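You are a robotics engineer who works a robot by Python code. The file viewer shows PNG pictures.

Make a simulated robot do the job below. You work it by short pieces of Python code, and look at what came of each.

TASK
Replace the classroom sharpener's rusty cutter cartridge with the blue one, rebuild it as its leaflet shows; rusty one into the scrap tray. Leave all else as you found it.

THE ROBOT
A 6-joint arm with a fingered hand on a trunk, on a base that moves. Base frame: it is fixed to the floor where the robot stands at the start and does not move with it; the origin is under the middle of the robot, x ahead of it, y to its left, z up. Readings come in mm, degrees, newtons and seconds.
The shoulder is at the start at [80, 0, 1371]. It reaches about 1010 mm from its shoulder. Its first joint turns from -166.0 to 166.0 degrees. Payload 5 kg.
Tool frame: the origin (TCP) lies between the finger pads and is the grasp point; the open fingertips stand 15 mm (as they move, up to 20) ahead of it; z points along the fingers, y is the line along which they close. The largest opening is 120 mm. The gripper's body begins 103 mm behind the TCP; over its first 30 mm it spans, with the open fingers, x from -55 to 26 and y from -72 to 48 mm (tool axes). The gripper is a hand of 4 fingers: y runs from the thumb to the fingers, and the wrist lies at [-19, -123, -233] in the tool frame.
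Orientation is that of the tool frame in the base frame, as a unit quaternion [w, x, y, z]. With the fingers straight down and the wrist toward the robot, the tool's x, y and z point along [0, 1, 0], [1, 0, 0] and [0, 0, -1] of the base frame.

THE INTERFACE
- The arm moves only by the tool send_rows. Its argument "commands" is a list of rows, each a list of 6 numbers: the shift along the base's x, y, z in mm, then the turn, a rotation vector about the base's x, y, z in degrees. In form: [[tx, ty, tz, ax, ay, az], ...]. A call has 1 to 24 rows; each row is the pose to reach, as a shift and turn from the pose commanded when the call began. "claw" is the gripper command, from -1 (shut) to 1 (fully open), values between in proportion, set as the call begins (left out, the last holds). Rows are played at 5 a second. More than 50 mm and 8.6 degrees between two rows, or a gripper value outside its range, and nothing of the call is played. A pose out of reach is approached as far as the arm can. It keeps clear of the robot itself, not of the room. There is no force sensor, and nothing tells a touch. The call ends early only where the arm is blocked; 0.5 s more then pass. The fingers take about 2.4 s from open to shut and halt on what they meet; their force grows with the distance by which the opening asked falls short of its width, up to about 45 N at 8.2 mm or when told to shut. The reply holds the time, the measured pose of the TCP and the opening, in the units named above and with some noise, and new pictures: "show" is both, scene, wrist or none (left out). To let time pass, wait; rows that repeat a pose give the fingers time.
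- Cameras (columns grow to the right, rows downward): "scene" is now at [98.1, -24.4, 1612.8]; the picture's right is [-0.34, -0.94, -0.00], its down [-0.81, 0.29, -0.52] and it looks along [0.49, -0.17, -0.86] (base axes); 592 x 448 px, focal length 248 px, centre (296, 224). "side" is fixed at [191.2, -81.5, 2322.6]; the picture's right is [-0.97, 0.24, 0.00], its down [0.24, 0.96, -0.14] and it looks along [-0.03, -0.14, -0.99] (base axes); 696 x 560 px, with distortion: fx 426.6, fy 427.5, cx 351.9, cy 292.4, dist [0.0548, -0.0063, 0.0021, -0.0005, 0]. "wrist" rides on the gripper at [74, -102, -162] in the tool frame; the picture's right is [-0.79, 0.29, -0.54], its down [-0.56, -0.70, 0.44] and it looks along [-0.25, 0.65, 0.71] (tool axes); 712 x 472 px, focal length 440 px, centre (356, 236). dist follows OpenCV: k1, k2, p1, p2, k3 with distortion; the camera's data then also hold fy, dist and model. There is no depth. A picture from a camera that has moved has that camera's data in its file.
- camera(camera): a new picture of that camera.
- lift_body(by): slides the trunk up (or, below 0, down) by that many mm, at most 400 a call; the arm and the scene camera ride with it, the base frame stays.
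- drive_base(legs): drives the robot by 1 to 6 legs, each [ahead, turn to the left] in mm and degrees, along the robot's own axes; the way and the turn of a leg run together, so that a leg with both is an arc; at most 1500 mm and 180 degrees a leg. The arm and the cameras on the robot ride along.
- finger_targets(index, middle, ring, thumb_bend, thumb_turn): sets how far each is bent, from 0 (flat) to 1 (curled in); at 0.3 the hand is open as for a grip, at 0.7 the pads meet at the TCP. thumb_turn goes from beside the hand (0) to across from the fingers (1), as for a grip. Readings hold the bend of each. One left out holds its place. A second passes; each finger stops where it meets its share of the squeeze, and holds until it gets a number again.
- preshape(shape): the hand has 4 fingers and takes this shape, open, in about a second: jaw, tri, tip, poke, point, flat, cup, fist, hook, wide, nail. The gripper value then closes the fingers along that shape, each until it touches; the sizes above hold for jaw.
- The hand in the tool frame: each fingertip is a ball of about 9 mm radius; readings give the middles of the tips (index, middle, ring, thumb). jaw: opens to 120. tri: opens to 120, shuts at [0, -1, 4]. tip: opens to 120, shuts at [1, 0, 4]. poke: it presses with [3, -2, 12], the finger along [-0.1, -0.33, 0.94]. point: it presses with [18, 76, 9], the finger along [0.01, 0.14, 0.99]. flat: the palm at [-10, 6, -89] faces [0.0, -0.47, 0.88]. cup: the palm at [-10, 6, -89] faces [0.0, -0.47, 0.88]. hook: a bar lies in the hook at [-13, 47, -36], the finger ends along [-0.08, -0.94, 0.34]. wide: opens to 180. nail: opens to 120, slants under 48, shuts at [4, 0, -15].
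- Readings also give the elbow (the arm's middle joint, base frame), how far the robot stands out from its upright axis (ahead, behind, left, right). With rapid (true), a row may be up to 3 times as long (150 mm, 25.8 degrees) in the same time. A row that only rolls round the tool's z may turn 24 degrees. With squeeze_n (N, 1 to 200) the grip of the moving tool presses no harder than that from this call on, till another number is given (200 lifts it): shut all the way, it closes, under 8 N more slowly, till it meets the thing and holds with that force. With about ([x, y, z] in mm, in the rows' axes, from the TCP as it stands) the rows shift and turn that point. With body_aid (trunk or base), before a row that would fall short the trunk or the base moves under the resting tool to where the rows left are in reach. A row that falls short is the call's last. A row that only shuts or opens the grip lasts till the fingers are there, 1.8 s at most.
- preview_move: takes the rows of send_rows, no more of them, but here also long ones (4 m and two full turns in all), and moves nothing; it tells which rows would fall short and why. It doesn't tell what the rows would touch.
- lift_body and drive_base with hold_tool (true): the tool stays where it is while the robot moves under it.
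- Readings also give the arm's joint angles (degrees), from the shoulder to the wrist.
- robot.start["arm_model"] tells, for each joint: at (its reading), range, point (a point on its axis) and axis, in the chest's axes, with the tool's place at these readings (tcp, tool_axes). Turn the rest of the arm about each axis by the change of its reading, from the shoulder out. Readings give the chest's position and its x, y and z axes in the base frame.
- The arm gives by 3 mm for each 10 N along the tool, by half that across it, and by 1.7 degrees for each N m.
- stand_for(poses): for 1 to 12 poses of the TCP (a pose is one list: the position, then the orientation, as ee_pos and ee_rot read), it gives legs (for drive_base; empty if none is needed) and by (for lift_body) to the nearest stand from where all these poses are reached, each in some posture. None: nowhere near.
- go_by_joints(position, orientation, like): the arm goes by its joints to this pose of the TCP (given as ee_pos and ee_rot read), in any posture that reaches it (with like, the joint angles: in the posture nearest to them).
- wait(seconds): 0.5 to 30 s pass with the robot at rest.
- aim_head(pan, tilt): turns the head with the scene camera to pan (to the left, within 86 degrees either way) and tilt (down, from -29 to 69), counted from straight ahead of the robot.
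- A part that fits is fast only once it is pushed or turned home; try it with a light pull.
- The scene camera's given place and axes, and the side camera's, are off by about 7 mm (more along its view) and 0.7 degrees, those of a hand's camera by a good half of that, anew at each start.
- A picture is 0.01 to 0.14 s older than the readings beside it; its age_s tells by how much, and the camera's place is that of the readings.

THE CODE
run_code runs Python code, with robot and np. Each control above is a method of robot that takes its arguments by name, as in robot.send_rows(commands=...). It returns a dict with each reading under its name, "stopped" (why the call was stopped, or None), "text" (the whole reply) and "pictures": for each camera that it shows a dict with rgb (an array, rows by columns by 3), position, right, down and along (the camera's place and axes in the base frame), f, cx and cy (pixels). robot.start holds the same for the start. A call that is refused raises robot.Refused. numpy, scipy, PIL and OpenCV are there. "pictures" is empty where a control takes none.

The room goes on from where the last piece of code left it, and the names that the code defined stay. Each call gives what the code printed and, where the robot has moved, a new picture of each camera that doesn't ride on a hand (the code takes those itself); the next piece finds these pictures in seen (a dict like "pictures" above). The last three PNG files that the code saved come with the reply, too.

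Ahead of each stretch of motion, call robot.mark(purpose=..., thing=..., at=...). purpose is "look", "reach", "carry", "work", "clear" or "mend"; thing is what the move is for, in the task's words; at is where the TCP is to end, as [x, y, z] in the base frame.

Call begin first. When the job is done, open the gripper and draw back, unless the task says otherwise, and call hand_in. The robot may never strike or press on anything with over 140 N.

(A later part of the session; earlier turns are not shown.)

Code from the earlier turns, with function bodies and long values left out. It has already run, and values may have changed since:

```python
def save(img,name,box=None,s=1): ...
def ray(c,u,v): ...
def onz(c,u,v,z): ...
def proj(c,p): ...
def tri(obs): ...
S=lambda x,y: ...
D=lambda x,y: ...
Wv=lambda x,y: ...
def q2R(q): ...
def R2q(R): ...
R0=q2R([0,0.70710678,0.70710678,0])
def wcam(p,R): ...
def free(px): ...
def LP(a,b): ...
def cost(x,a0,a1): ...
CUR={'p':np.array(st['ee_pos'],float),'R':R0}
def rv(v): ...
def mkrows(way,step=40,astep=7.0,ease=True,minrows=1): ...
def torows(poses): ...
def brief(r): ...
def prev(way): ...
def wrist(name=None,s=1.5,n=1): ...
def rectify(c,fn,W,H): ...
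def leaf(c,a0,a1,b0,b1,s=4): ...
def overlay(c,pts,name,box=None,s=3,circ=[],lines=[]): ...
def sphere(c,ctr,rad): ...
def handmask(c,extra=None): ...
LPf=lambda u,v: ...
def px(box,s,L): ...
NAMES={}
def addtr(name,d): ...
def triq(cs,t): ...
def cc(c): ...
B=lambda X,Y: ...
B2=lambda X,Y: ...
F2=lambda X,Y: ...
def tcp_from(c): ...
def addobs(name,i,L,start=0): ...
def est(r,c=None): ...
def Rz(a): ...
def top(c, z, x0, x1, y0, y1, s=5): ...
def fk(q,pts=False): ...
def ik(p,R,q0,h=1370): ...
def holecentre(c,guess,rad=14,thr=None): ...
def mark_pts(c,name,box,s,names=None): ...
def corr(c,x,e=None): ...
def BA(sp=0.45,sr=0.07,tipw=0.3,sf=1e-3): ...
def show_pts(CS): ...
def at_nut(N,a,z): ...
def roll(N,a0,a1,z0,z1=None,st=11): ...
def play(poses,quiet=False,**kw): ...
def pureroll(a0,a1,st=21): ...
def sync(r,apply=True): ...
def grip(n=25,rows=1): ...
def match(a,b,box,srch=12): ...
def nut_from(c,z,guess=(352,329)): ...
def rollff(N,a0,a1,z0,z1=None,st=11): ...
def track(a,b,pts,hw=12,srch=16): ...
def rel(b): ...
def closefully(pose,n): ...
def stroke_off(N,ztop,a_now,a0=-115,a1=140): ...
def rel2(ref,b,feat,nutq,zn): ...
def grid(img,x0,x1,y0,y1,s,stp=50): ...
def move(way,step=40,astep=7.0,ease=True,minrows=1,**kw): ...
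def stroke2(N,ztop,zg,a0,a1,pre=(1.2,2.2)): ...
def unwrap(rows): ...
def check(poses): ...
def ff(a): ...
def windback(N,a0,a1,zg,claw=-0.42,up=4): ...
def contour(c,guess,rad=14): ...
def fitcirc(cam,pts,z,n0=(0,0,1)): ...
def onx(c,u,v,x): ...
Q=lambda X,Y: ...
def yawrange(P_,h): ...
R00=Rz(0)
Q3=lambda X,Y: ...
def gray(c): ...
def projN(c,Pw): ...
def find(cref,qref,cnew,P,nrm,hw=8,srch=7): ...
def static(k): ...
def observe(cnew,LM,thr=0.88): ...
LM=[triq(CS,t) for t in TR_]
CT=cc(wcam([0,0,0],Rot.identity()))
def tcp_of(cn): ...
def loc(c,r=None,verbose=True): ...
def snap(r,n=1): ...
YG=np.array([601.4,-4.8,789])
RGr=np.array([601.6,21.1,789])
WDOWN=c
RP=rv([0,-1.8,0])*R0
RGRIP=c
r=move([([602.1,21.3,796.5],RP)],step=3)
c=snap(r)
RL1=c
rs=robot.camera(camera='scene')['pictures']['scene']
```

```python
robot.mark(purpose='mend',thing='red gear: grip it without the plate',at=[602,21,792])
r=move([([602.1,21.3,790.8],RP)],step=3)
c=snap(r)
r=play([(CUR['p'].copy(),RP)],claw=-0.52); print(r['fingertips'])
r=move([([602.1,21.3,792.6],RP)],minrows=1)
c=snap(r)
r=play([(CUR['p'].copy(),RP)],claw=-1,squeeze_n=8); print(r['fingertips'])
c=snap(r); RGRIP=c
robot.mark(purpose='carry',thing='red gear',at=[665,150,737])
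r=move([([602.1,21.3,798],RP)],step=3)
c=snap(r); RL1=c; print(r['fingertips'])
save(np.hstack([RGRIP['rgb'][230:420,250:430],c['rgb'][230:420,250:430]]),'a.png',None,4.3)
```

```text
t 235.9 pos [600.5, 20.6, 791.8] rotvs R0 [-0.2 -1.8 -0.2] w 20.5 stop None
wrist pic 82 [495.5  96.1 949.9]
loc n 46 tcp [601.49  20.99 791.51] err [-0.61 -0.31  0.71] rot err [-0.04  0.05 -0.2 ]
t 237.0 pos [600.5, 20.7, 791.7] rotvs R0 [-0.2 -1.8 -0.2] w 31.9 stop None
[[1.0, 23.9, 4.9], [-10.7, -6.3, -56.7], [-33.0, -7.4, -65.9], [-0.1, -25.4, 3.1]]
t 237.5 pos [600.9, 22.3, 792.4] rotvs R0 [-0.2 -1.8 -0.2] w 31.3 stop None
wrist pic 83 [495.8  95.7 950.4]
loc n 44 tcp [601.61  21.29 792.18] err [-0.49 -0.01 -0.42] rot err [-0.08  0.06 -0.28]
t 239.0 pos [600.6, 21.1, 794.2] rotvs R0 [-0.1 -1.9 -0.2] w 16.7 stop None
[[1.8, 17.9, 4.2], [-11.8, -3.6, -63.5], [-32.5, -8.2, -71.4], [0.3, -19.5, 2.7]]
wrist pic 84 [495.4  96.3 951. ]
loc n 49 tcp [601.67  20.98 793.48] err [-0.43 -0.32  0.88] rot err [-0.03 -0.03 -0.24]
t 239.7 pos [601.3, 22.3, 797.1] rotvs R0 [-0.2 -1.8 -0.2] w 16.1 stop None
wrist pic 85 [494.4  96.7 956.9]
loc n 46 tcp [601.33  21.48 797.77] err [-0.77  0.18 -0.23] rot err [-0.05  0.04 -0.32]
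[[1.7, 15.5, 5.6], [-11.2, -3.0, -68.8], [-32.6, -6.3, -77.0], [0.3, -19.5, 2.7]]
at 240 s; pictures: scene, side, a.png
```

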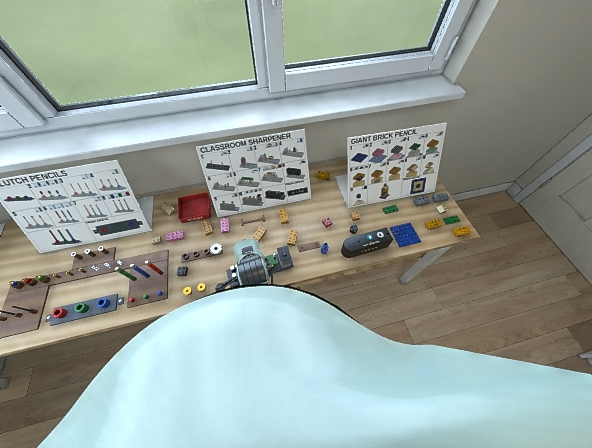

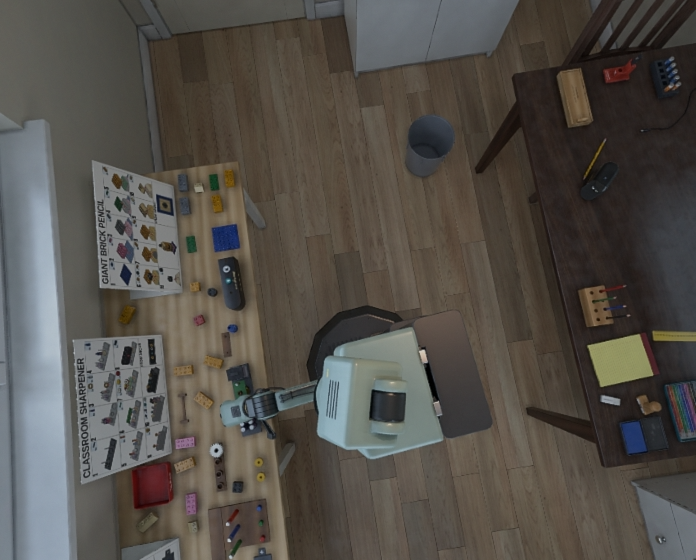

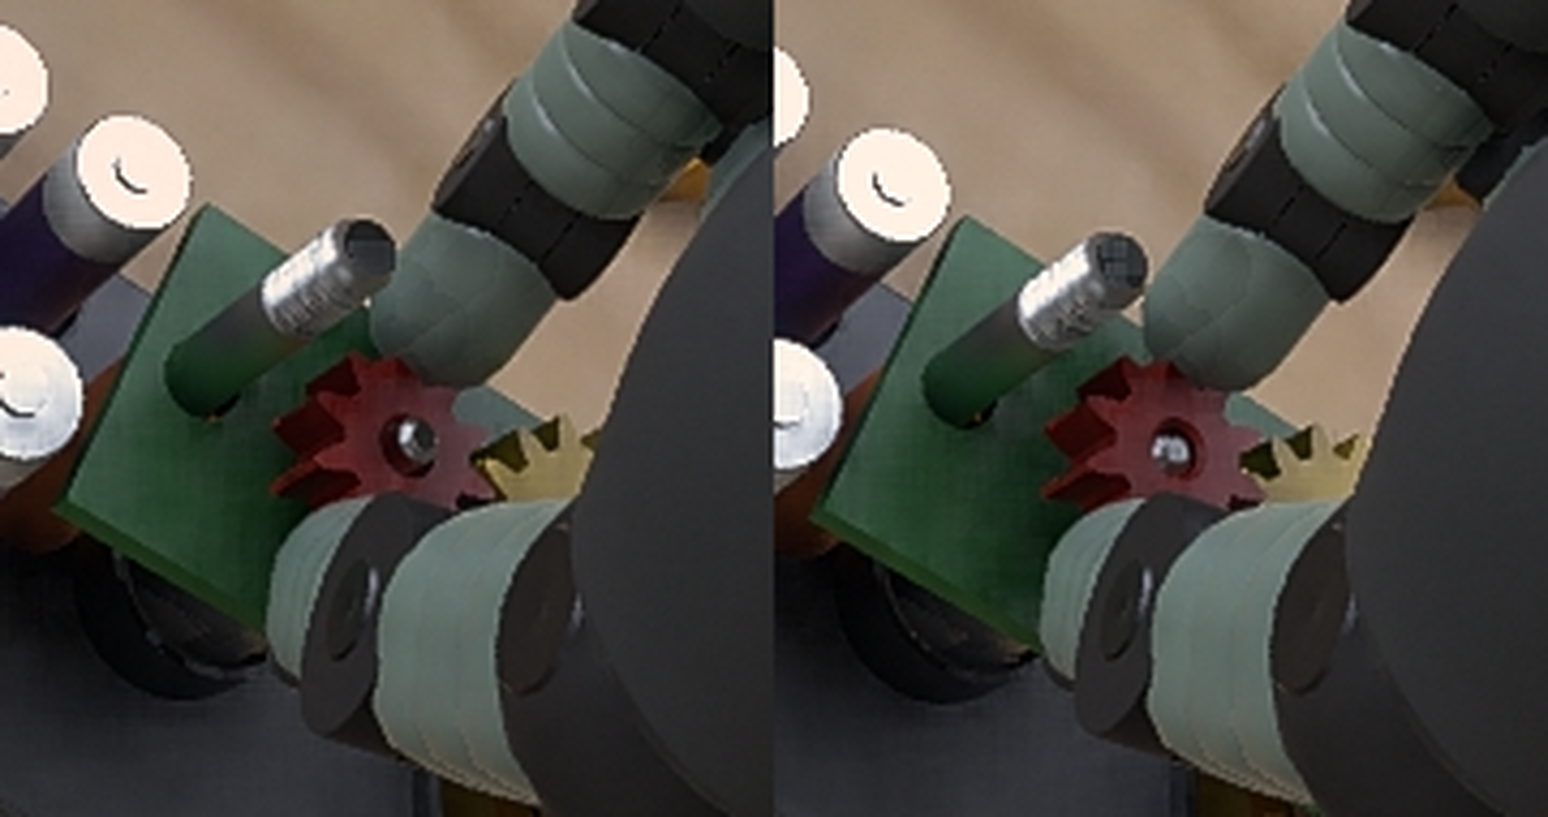

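```python
ZS=739.4
S1=onz(WDOWN,170+362/3.5,170+404/3.5,ZS);S2=onz(WDOWN,170+110/3.5,170+219/3.5,ZS);print(S1,S2)
r=move([([602.1,21.3,812],RP)],step=6)
c=snap(r); RL2=c; print(r['fingertips'])
save(c['rgb'],'a.png',(250,230,430,420),5)
if r['gripper_width']>13:
    r=move([([604,22,835],RP),([650,80,845],RP),([S2[0]-8,S2[1]-12,812],RP),([S2[0],S2[1],785],RP),([S2[0]+0.5,S2[1]+0.5,761],RP)],step=28)
    c=snap(r); print(r['fingertips'])
    overlay(c,[S2],'b.png',(230,230,430,420),5,circ=[(S2,11),(S2,8),(S2+S2-S1,11)])
```

```text
[735.33085604 167.87886122 739.4       ] [738.6256214  207.25677839 739.4       ]
t 240.6 pos [600.8, 21.8, 812.5] rotvs R0 [-0.2 -1.8 -0.2] w 16.0 stop None
wrist pic 86 [495.9  95.8 970.7]
loc n 44 tcp [601.9   20.94 812.25] err [-0.2  -0.36  0.25] rot err [-0.05  0.07 -0.27]
[[1.7, 15.5, 5.6], [-11.2, -3.0, -68.8], [-32.6, -6.3, -77.0], [0.3, -19.5, 2.7]]
t 243.3 pos [738.7, 208.7, 761.5] rotvs R0 [ 0.  -1.8 -0.2] w 16.0 stop None
wrist pic 87 [632.6 282.5 920.7]
loc n 2 tcp [738.81 208.11 761.73] err [-0.32  0.36  0.73] rot err [-0.02  0.09 -0.22]
[[1.7, 15.5, 5.6], [-11.2, -3.0, -68.8], [-32.6, -6.3, -77.0], [0.3, -19.5, 2.7]]
at 243 s; pictures: scene, side, a.png, b.png
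```

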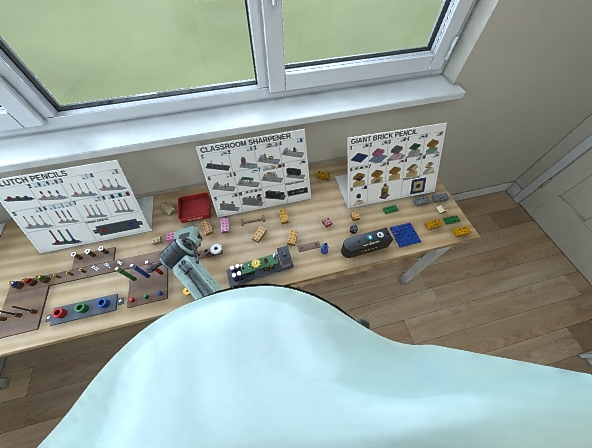

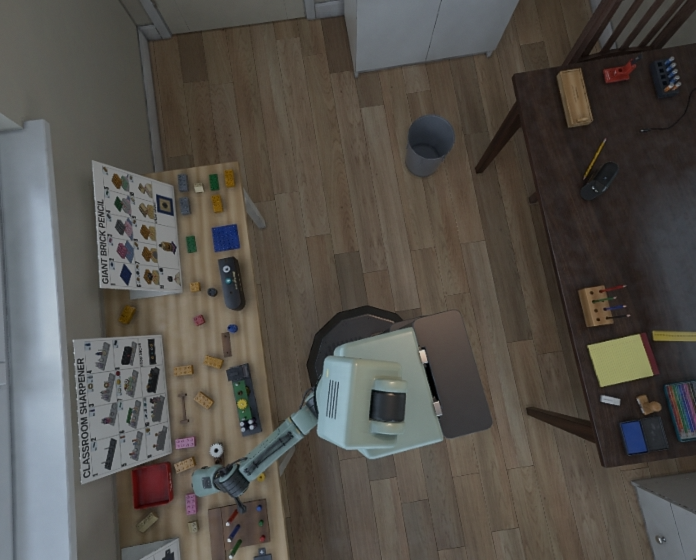

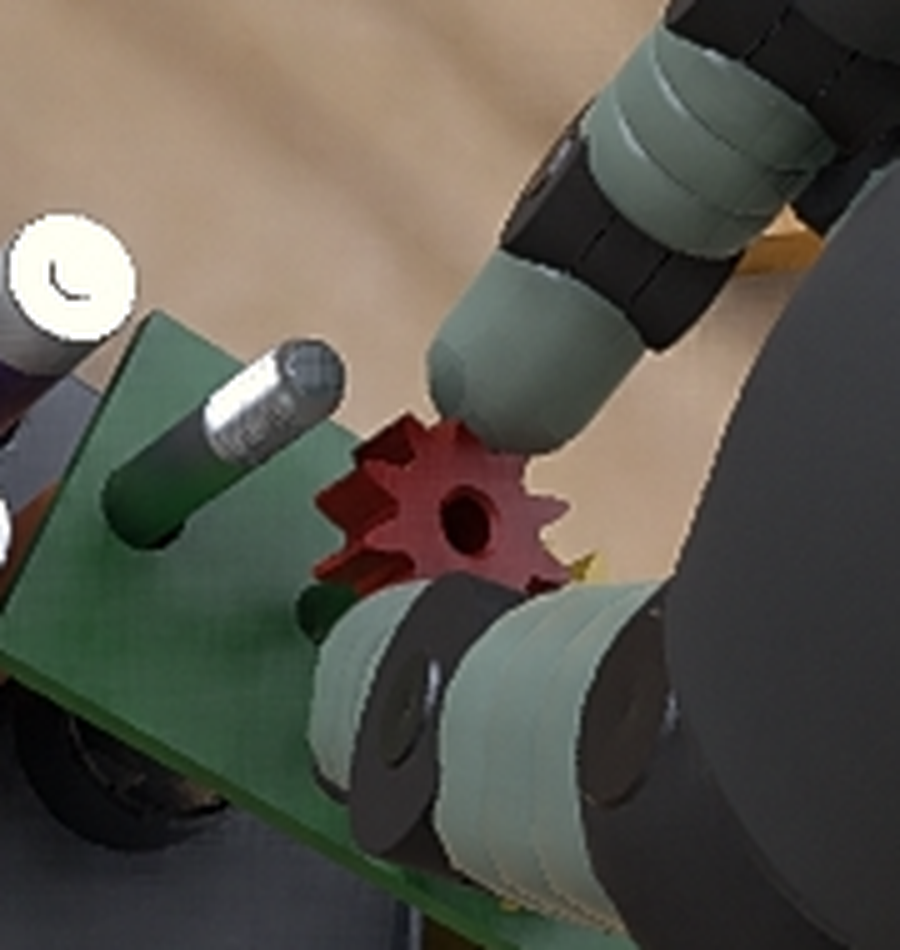

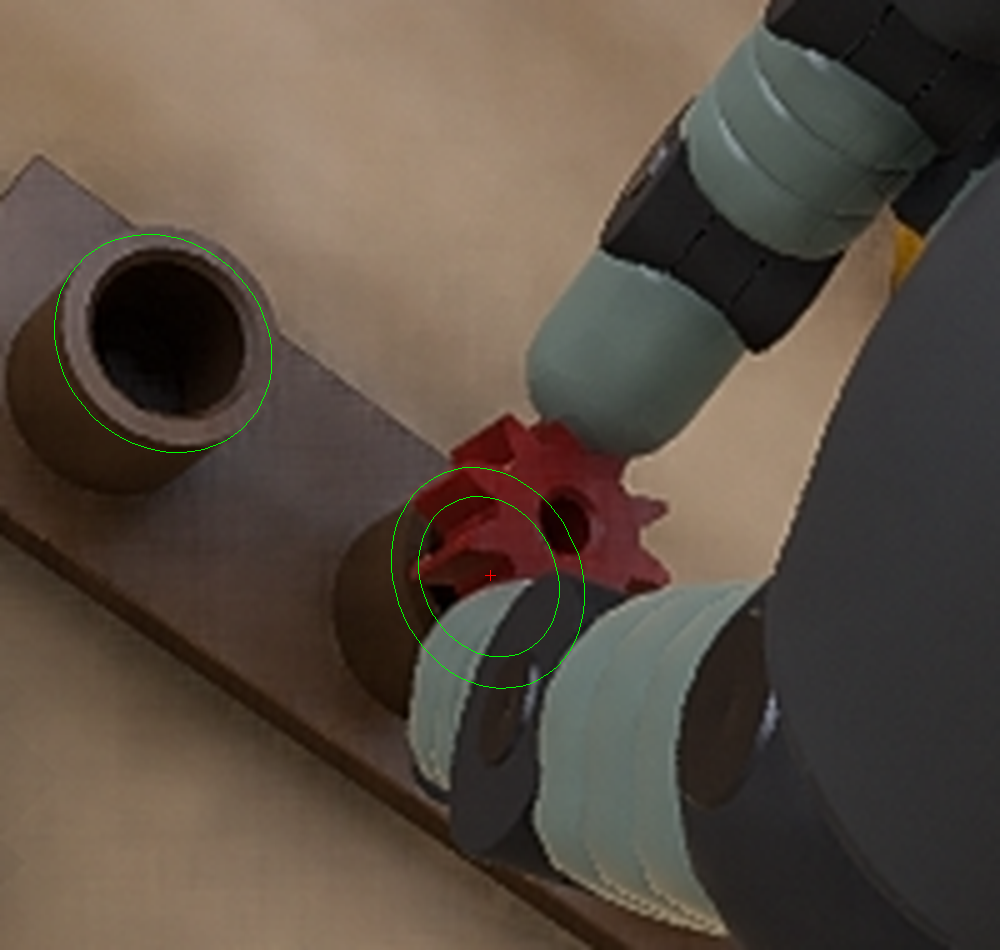

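```python
g=onz(CT,343.4,334.2,4.6); print(g)
S3=onz(c,230+168/5,230+335/5,ZS); print('S3',S3,'S2 from it',S3-(S2-S1))
S2b=(S2+S3-(S2-S1))/2
gw=c['tcp']+c['R'].apply(g); d=S2b-gw; print(gw,d)
tgt=CUR['p']+[d[0],d[1],0]
r=move([([tgt[0],tgt[1],756.5],RP),([tgt[0],tgt[1],753],RP)],step=2.5)
c=snap(r); RDOWN=c
save(c['rgb'],'a.png',(230,230,430,420),5)
```

```text
[ 0.97524906 -1.64505641  4.6       ]
S3 [742.58125906 246.73643105 739.4       ] S2 from it [739.2864937  207.35851388 739.4       ]
[737.30582552 209.09356563 757.07843704] [  1.65023203  -1.78591949 -17.67843704]
t 244.5 pos [739.5, 205.9, 754.2] rotvs R0 [-0.2 -1.8 -0.2] w 17.9 stop None
wrist pic 88 [634.6 280.1 913.6]
loc n 2 tcp [740.32 205.49 754.62] err [-0.45 -0.48  1.62] rot err [-0.11  0.04 -0.23]
at 244 s; pictures: scene, side, a.png
```

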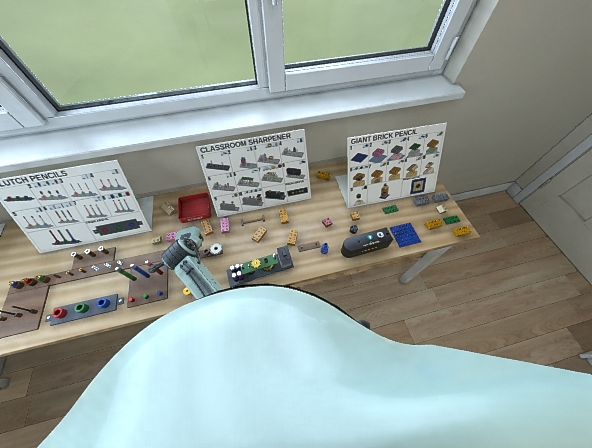

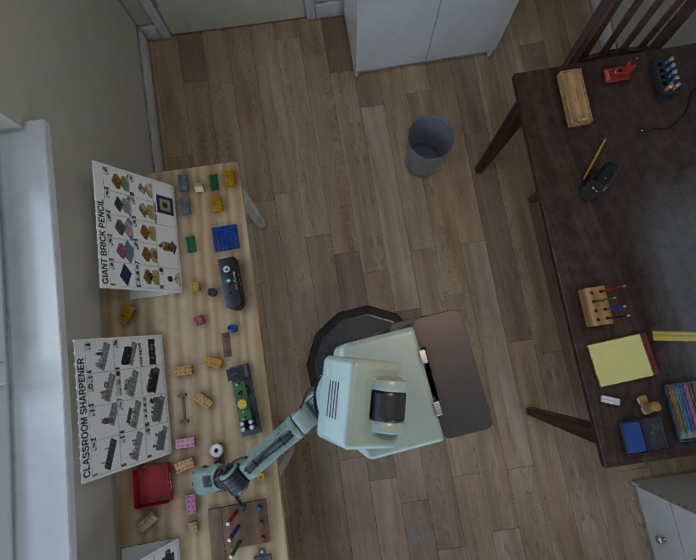

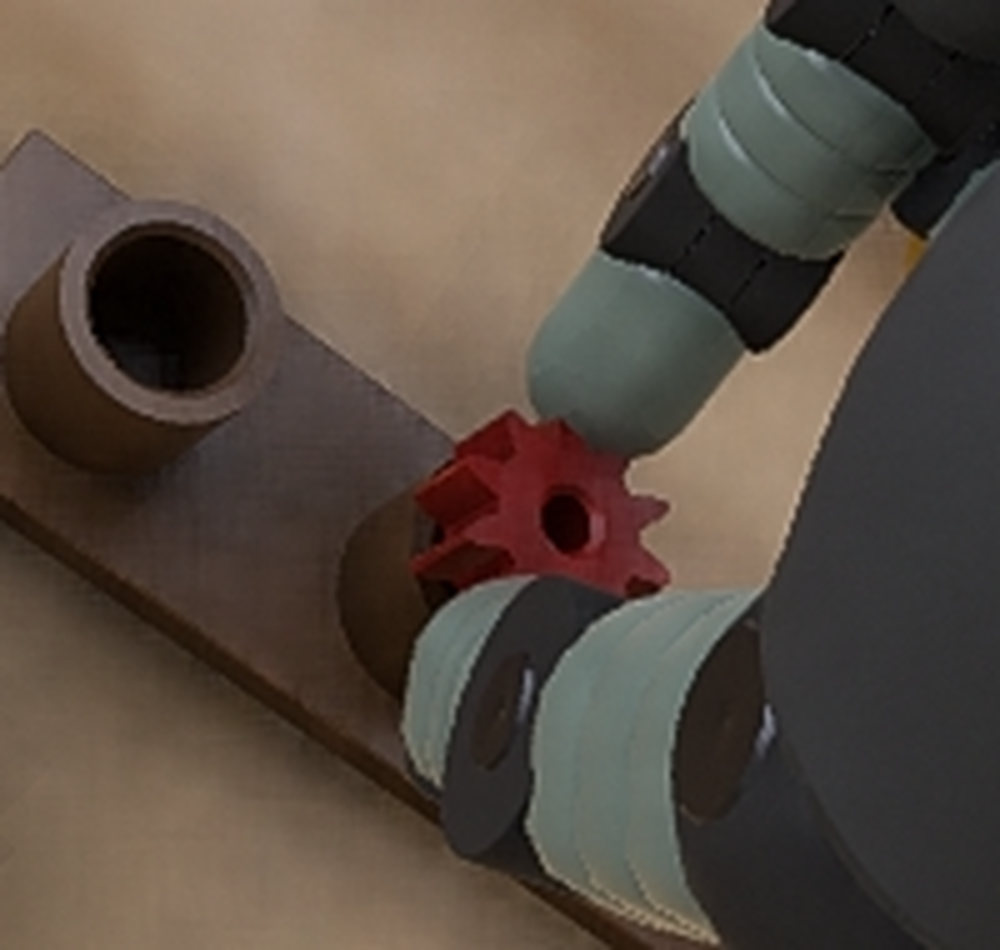

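```python
robot.mark(purpose='clear',thing='red gear',at=[740,206,800])
r=play([(CUR['p']+[0,0,1.2],RP)],quiet=True)
r=play([(CUR['p'].copy(),RP)],claw=-0.35)
c=snap(r); RPARK=c
save(c['rgb'],'a.png',(230,230,430,420),4)
r=move([(CUR['p']+[0,0,25],RP),([700,130,830],R00),([640,40,850],R00)],step=35)
robot.mark(purpose='reach',thing='green gear plate',at=[601.6,-14,781])
r=robot.preshape(shape='tri')
RPL=Rz(-0.3)
r=move([([608,-10,840],RPL),([602.3,-13.5,815],RPL),([602.3,-13.5,800],RPL)],step=16,claw=0.0)
c=snap(r); print(r['fingertips']); PL0=c
save(top(c,778,565,640,-100,75,8),'b.png')
```

```text
t 246.6 pos [739.5, 205.9, 754.1] rotvs R0 [-0.2 -1.8 -0.2] w 40.6 stop None
wrist pic 89 [634.8 280.1 913.5]
loc n 2 tcp [740.33 205.46 754.47] err [-0.44 -0.52  0.27] rot err [-0.12  0.08 -0.24]
t 248.7 pos [641.2, 40.2, 850.3] rotvs R0 [ 0.  -0.2 -0.2] w 40.4 stop None
t 251.6 pos [601.8, -14.4, 799.3] rotvs R0 [ 0.1 -0.1 -0.6] w 59.2 stop None
wrist pic 90 [500.8  60.1 960.2]
loc n 55 tcp [602.12 -14.22 798.93] err [-0.18 -0.72 -1.07] rot err [ 0.12 -0.11 -0.24]
[[10.4, 38.1, 4.6], [-11.1, 39.7, 4.8], [-32.7, -7.3, -64.6], [0.0, -40.2, 3.9]]
at 252 s; pictures: scene, side, a.png, b.png
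```

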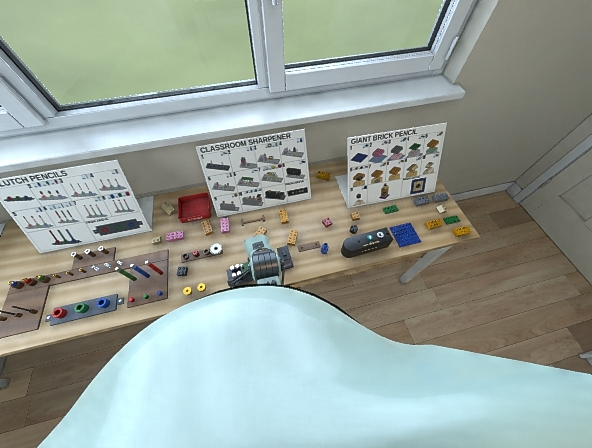

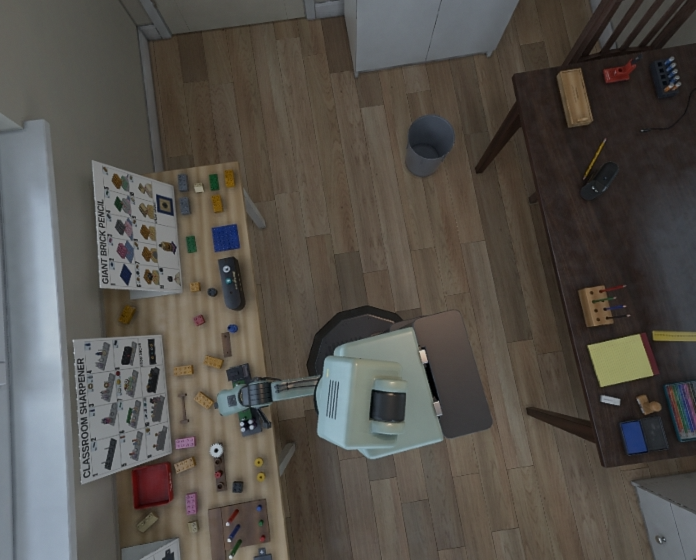

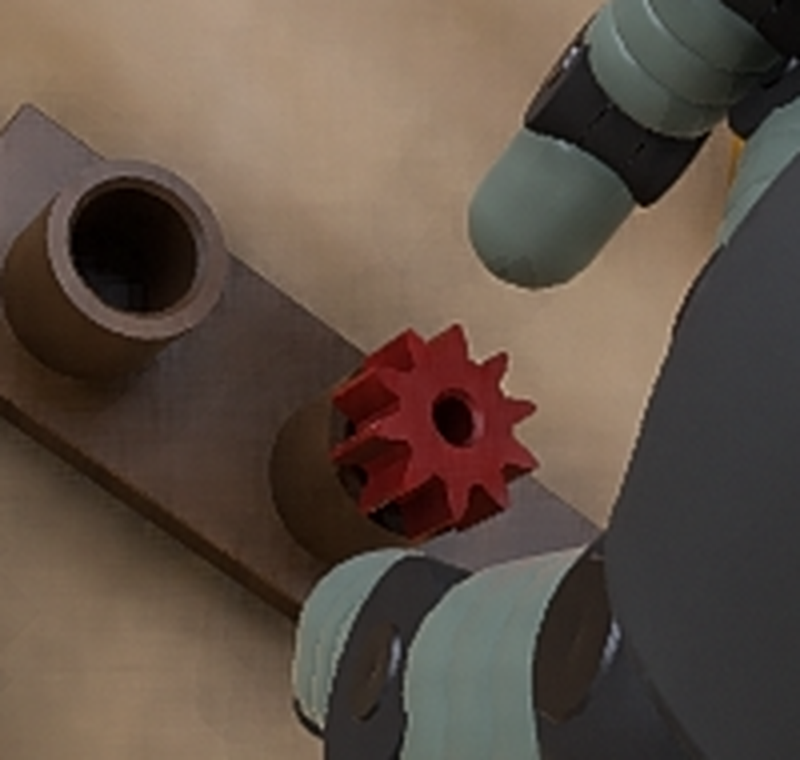

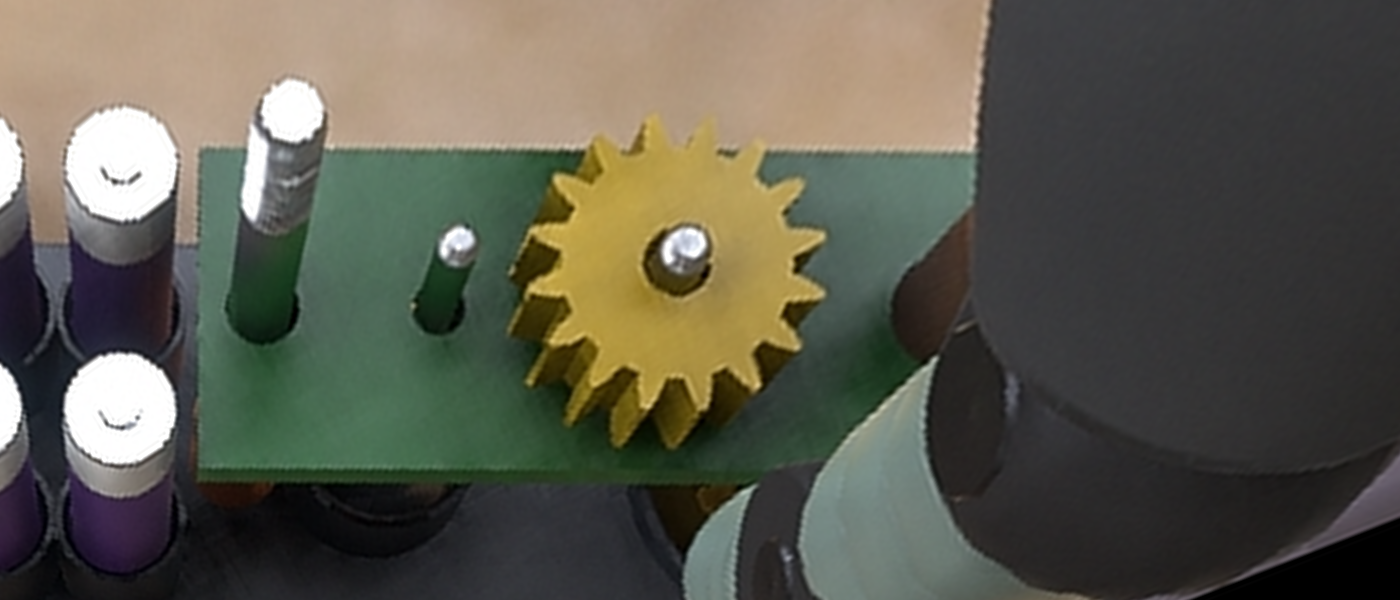

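```python
RPP=rv([0,-1.0,0])*Rz(-0.1)
r=move([([602.2,-13.5,788],RPP),([602.2,-13.5,780.8],RPP)],step=7)
c=snap(r); POPEN=c
r=play([(CUR['p'].copy(),RPP)],claw=-1,squeeze_n=14); print(r['fingertips'])
c=snap(r); PGRIP=c
robot.mark(purpose='carry',thing='green gear plate',at=[820,-38,742])
r=move([([602.2,-13.5,789],RPP)],step=3)
c=snap(r); PL1=c; print(r['fingertips'])
save(PGRIP['rgb'],'a.png',(160,170,600,472),3)
save(c['rgb'],'b.png',(160,170,600,472),3)
```

```text
t 252.7 pos [603.1, -12.4, 779.8] rotvs R0 [-0.3 -1.   0. ] w 59.2 stop None
wrist pic 91 [498.1  61.5 939. ]
loc n 49 tcp [602.97 -13.21 779.71] err [ 0.77  0.29 -1.09] rot err [-0.21  0.01 -0.04]
t 254.2 pos [603.3, -12.5, 779.8] rotvs R0 [-0.3 -1.   0. ] w 33.9 stop None
[[10.9, 25.6, 4.8], [-11.7, 24.7, 5.5], [-33.1, -8.7, -69.2], [0.3, -28.9, 3.1]]
wrist pic 92 [498.3  61.5 939. ]
loc n 51 tcp [603.19 -13.31 779.72] err [ 0.99  0.19 -1.08] rot err [-0.21  0.01 -0.06]
t 255.3 pos [602.3, -13.6, 790.3] rotvs R0 [-0.2 -1.  -0.2] w 33.2 stop None
wrist pic 93 [499.5  60.7 948.6]
loc n 54 tcp [603.51 -13.75 789.54] err [ 1.31 -0.25  0.54] rot err [-0.15  0.03 -0.02]
[[11.2, 24.0, 4.9], [-10.7, 24.8, 4.8], [-33.9, -5.9, -76.4], [0.2, -28.4, 3.5]]
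at 255 s; pictures: scene, side, a.png, b.png
```

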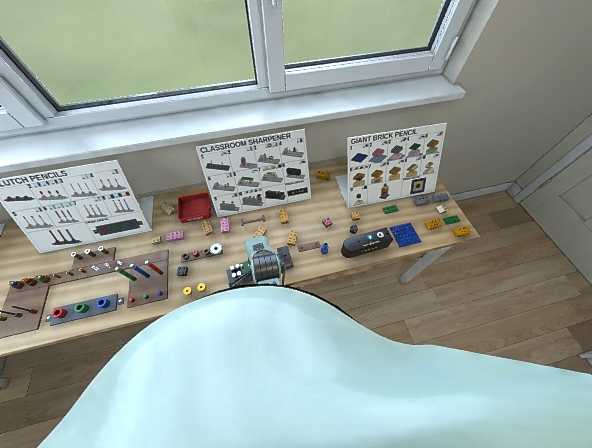

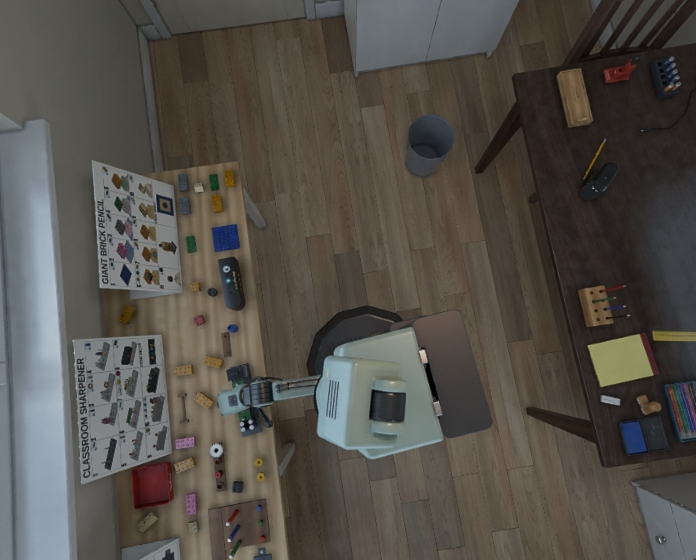

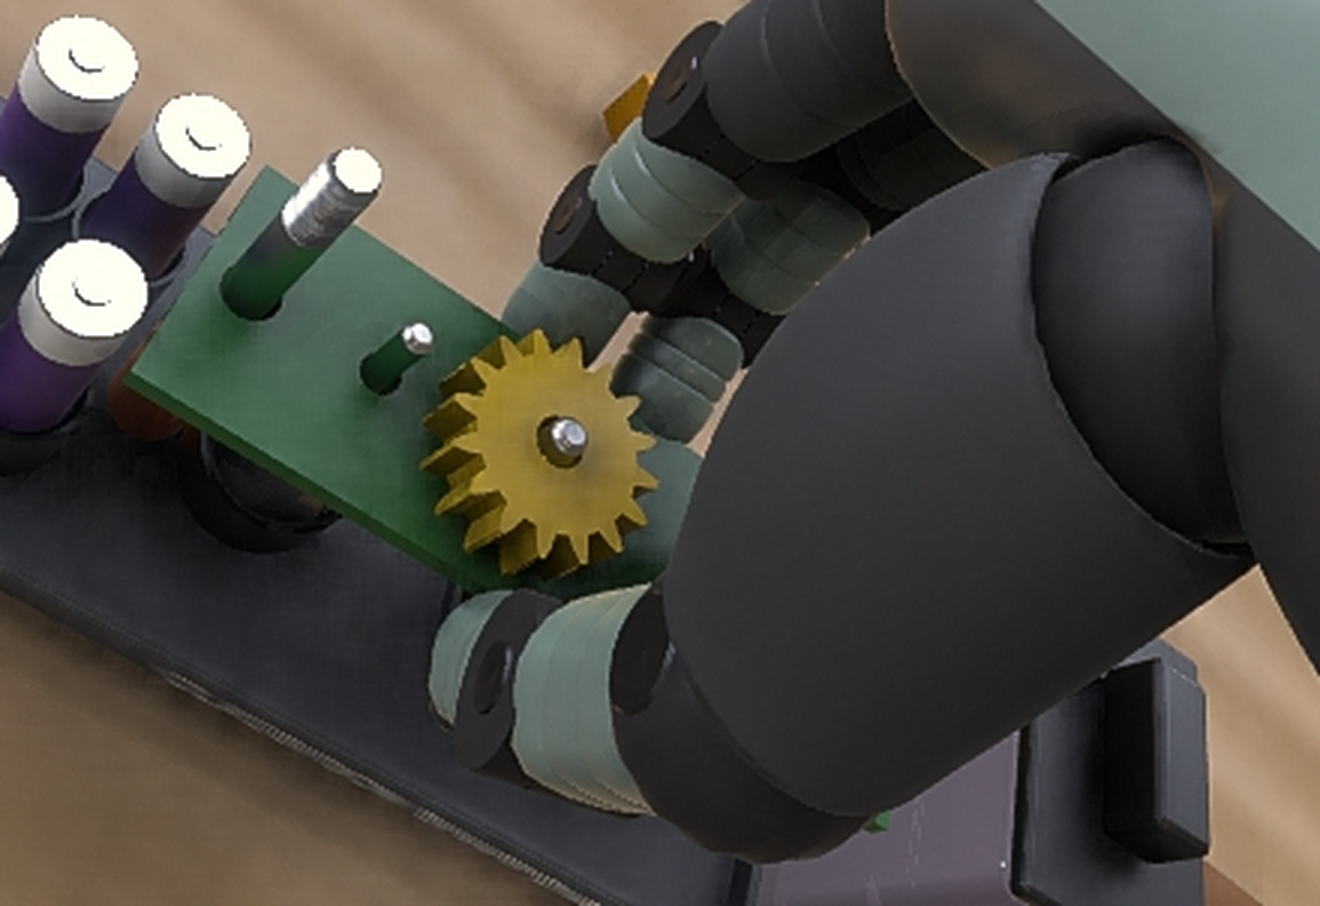

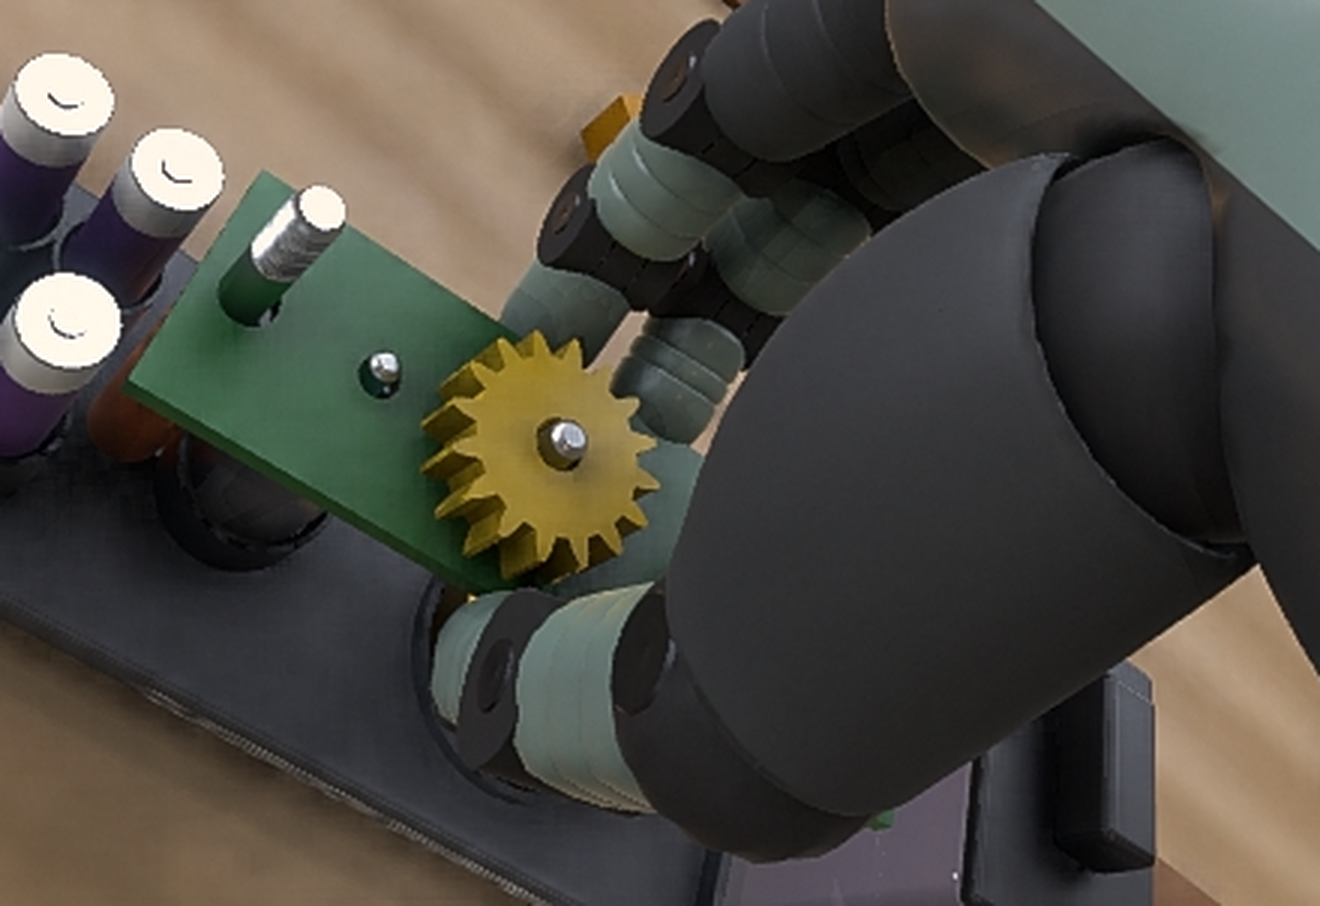

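```python
r=move([([602.2,-13.5,812],RPP)],step=7)
c=snap(r); PL2=c
r=move([([602.2,-13.5,826],RPP)],step=7)
c=snap(r); PL3=c
save(c['rgb'],'a.png',(160,170,600,472),3)
print([LM[NAMES[f'rest{k}']].round(1) for k in range(8)])
RR=rv([0,0,-5])*RPP
if r['gripper_width']>30:
    r=move([([615,-14,836],RPP),([760,-30,825],RR),([818,-36,790],RR),([822.5,-36.5,765],RR),([822.5,-36.5,748],RR)],step=26)
    c=snap(r)
    overlay(c,[LM[NAMES[f'rest{k}']] for k in range(8)],'b.png',(160,170,600,472),3)
```

```text
t 256.6 pos [602.6, -13.2, 811.4] rotvs R0 [-0.2 -1.1 -0.1] w 33.1 stop None
wrist pic 94 [498.7  61.3 970.7]
loc n 57 tcp [603.11 -13.57 811.36] err [ 0.91 -0.07 -0.64] rot err [-0.19 -0.04 -0.04]
t 257.5 pos [600.7, -14.7, 826.9] rotvs R0 [-0.2 -1.1 -0.1] w 33.1 stop None
wrist pic 95 [497.9  61.3 984.9]
loc n 53 tcp [601.75 -14.07 825.89] err [-0.45 -0.57 -0.11] rot err [-0.17  0.    0.01]
[array([841.5,   6.9, 732.5]), array([ 8.406e+02, -2.000e-01,  7.329e+02]), array([814.6,  10.4, 731.1]), array([812.8,   2.6, 731.8]), array([832.7, -84.7, 732.2]), array([831.5, -92.3, 732.6]), array([807.9, -80.9, 728.4]), array([806.4, -88.9, 729.3])]
t 260.4 pos [820.5, -38.5, 748.6] rotvs R0 [ 0.  -1.  -5.1] w 33.1 stop None
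wrist pic 96 [723.6  45.2 909.7]
loc n 26 tcp [821.12 -37.16 749.47] err [-1.38 -0.66  1.47] rot err [ 0.12  0.01 -0.08]
at 260 s; pictures: scene, side, a.png, b.png
```

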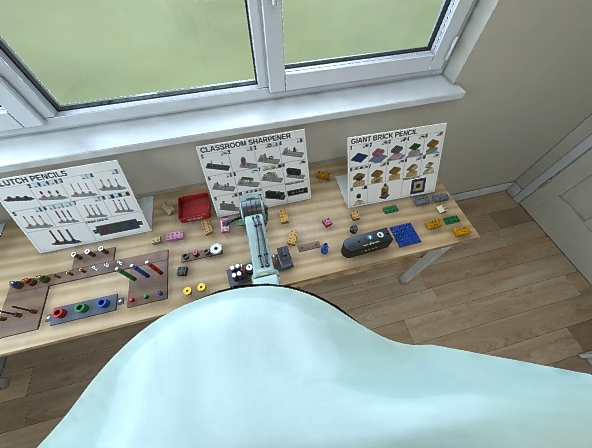

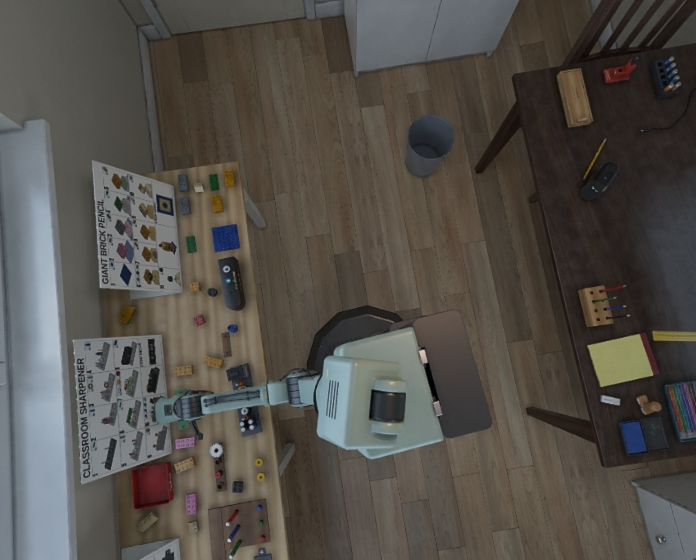

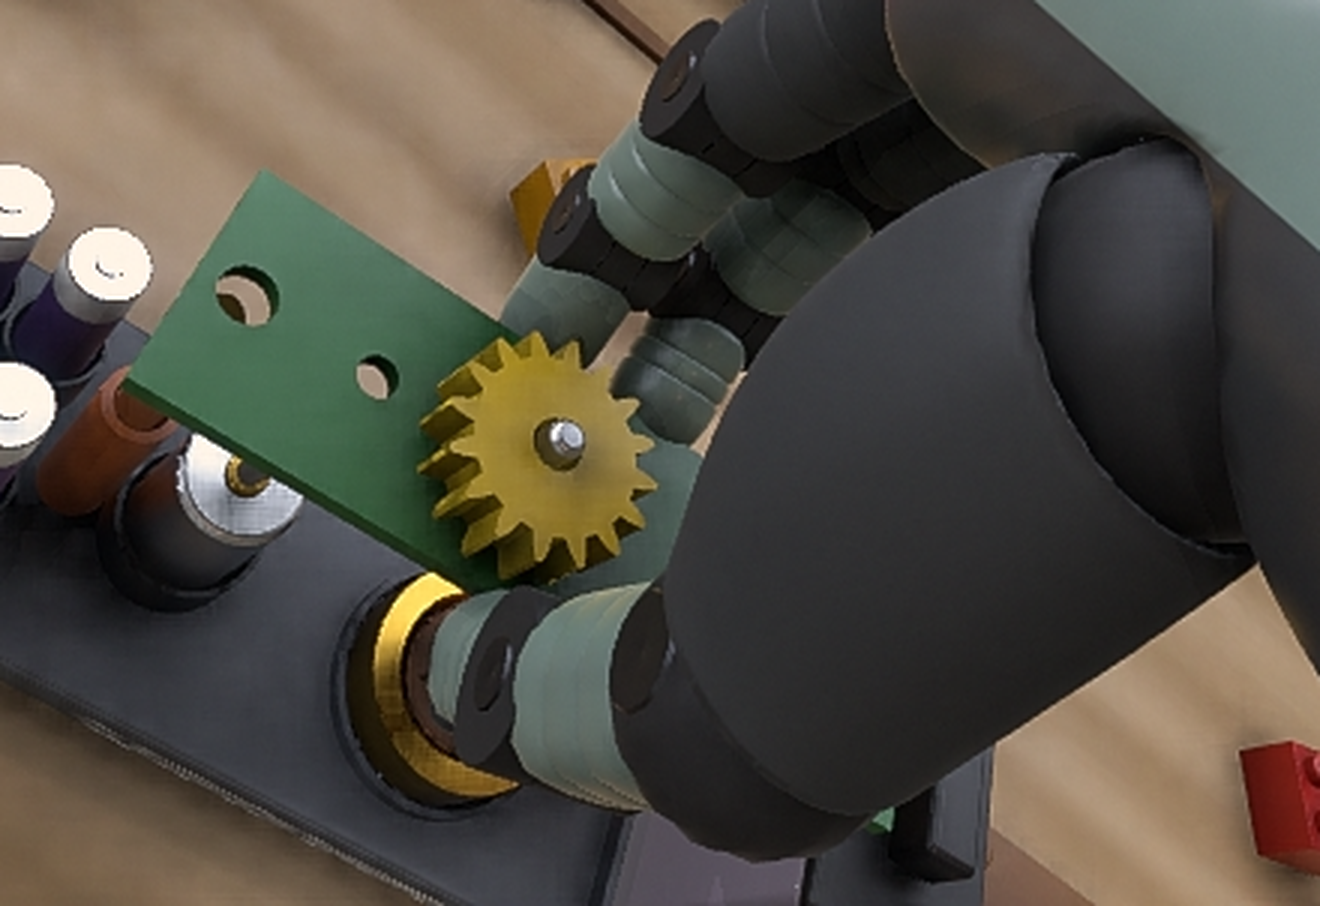

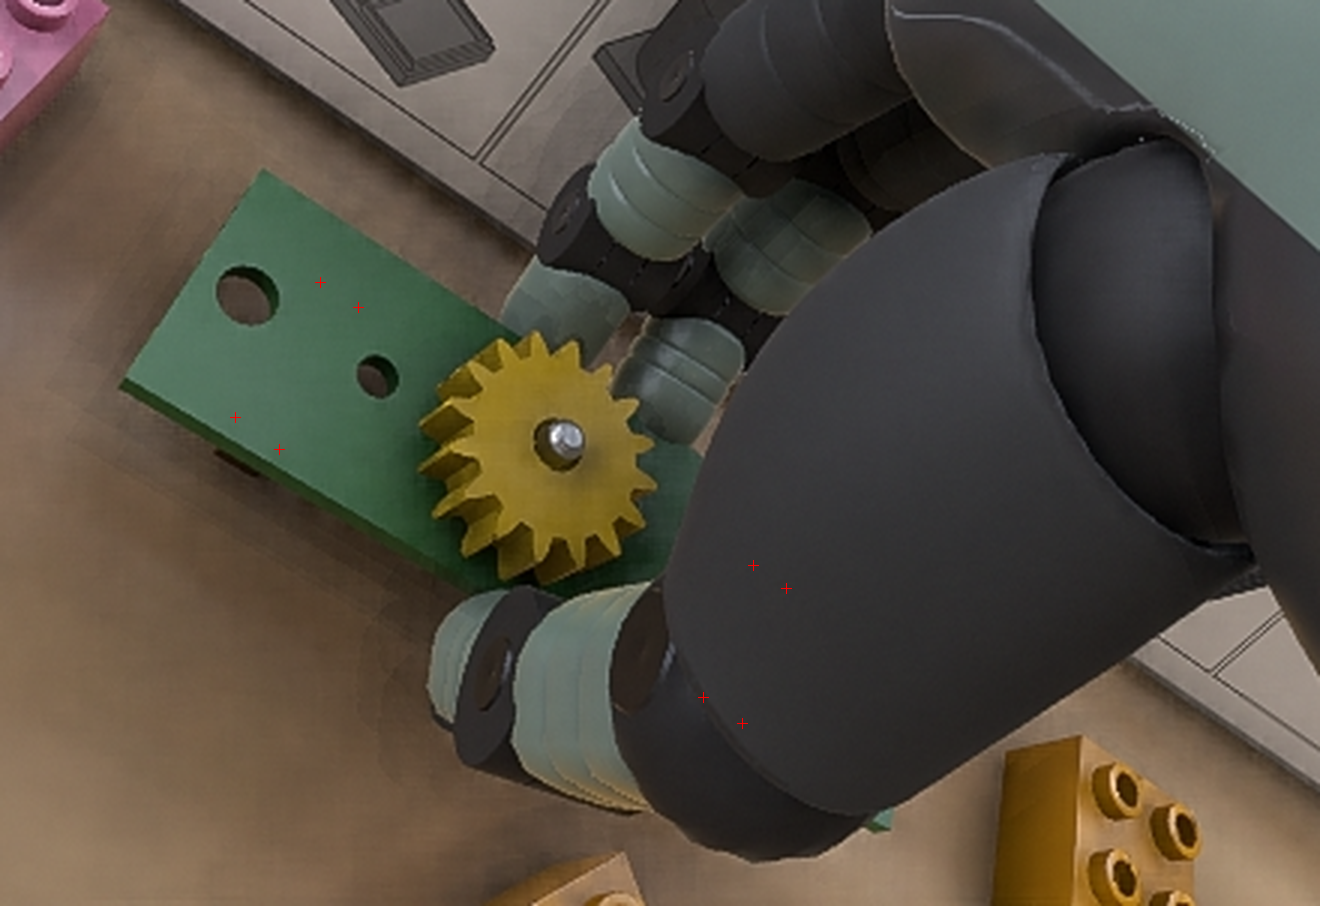

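```python
r=move([([824.5,-36.5,742],RR),([824.5,-36.5,736.5],RR)],step=3)
c=snap(r); PDOWN=c
print(match(PL3,c,(228,254,256,282)))
if c['tcp'][2]-736.5>1.0:
    robot.mark(purpose='clear',thing='green gear plate',at=[824,-36,790])
    r=play([(CUR['p']+[0,0,1.0],RR)],quiet=True)
    r=play([(CUR['p'].copy(),RR)],claw=-0.15)
    c=snap(r); PPARK=c; print(match(PL3,c,(228,254,256,282)))
save(c['rgb'],'a.png',(160,170,600,472),3)
```

```text
t 261.7 pos [825.1, -35.7, 738.3] rotvs R0 [-0.1 -1.1 -5.3] w 33.2 stop None
wrist pic 97 [727.3  47.4 896.6]
loc n 23 tcp [825.63 -35.69 738.79] err [1.13 0.81 2.29] rot err [ 0.06 -0.12 -0.22]
(array([11.  , -8.95], dtype=float32), 0.3)
t 263.7 pos [824.8, -36.2, 737.3] rotvs R0 [-0.1 -1.1 -5.3] w 50.5 stop None
wrist pic 98 [728.8  46.4 896. ]
loc n 24 tcp [825.21 -36.21 737.67] err [0.71 0.29 0.17] rot err [ 0.03 -0.09 -0.2 ]
None
at 264 s; pictures: scene, side, a.png
```

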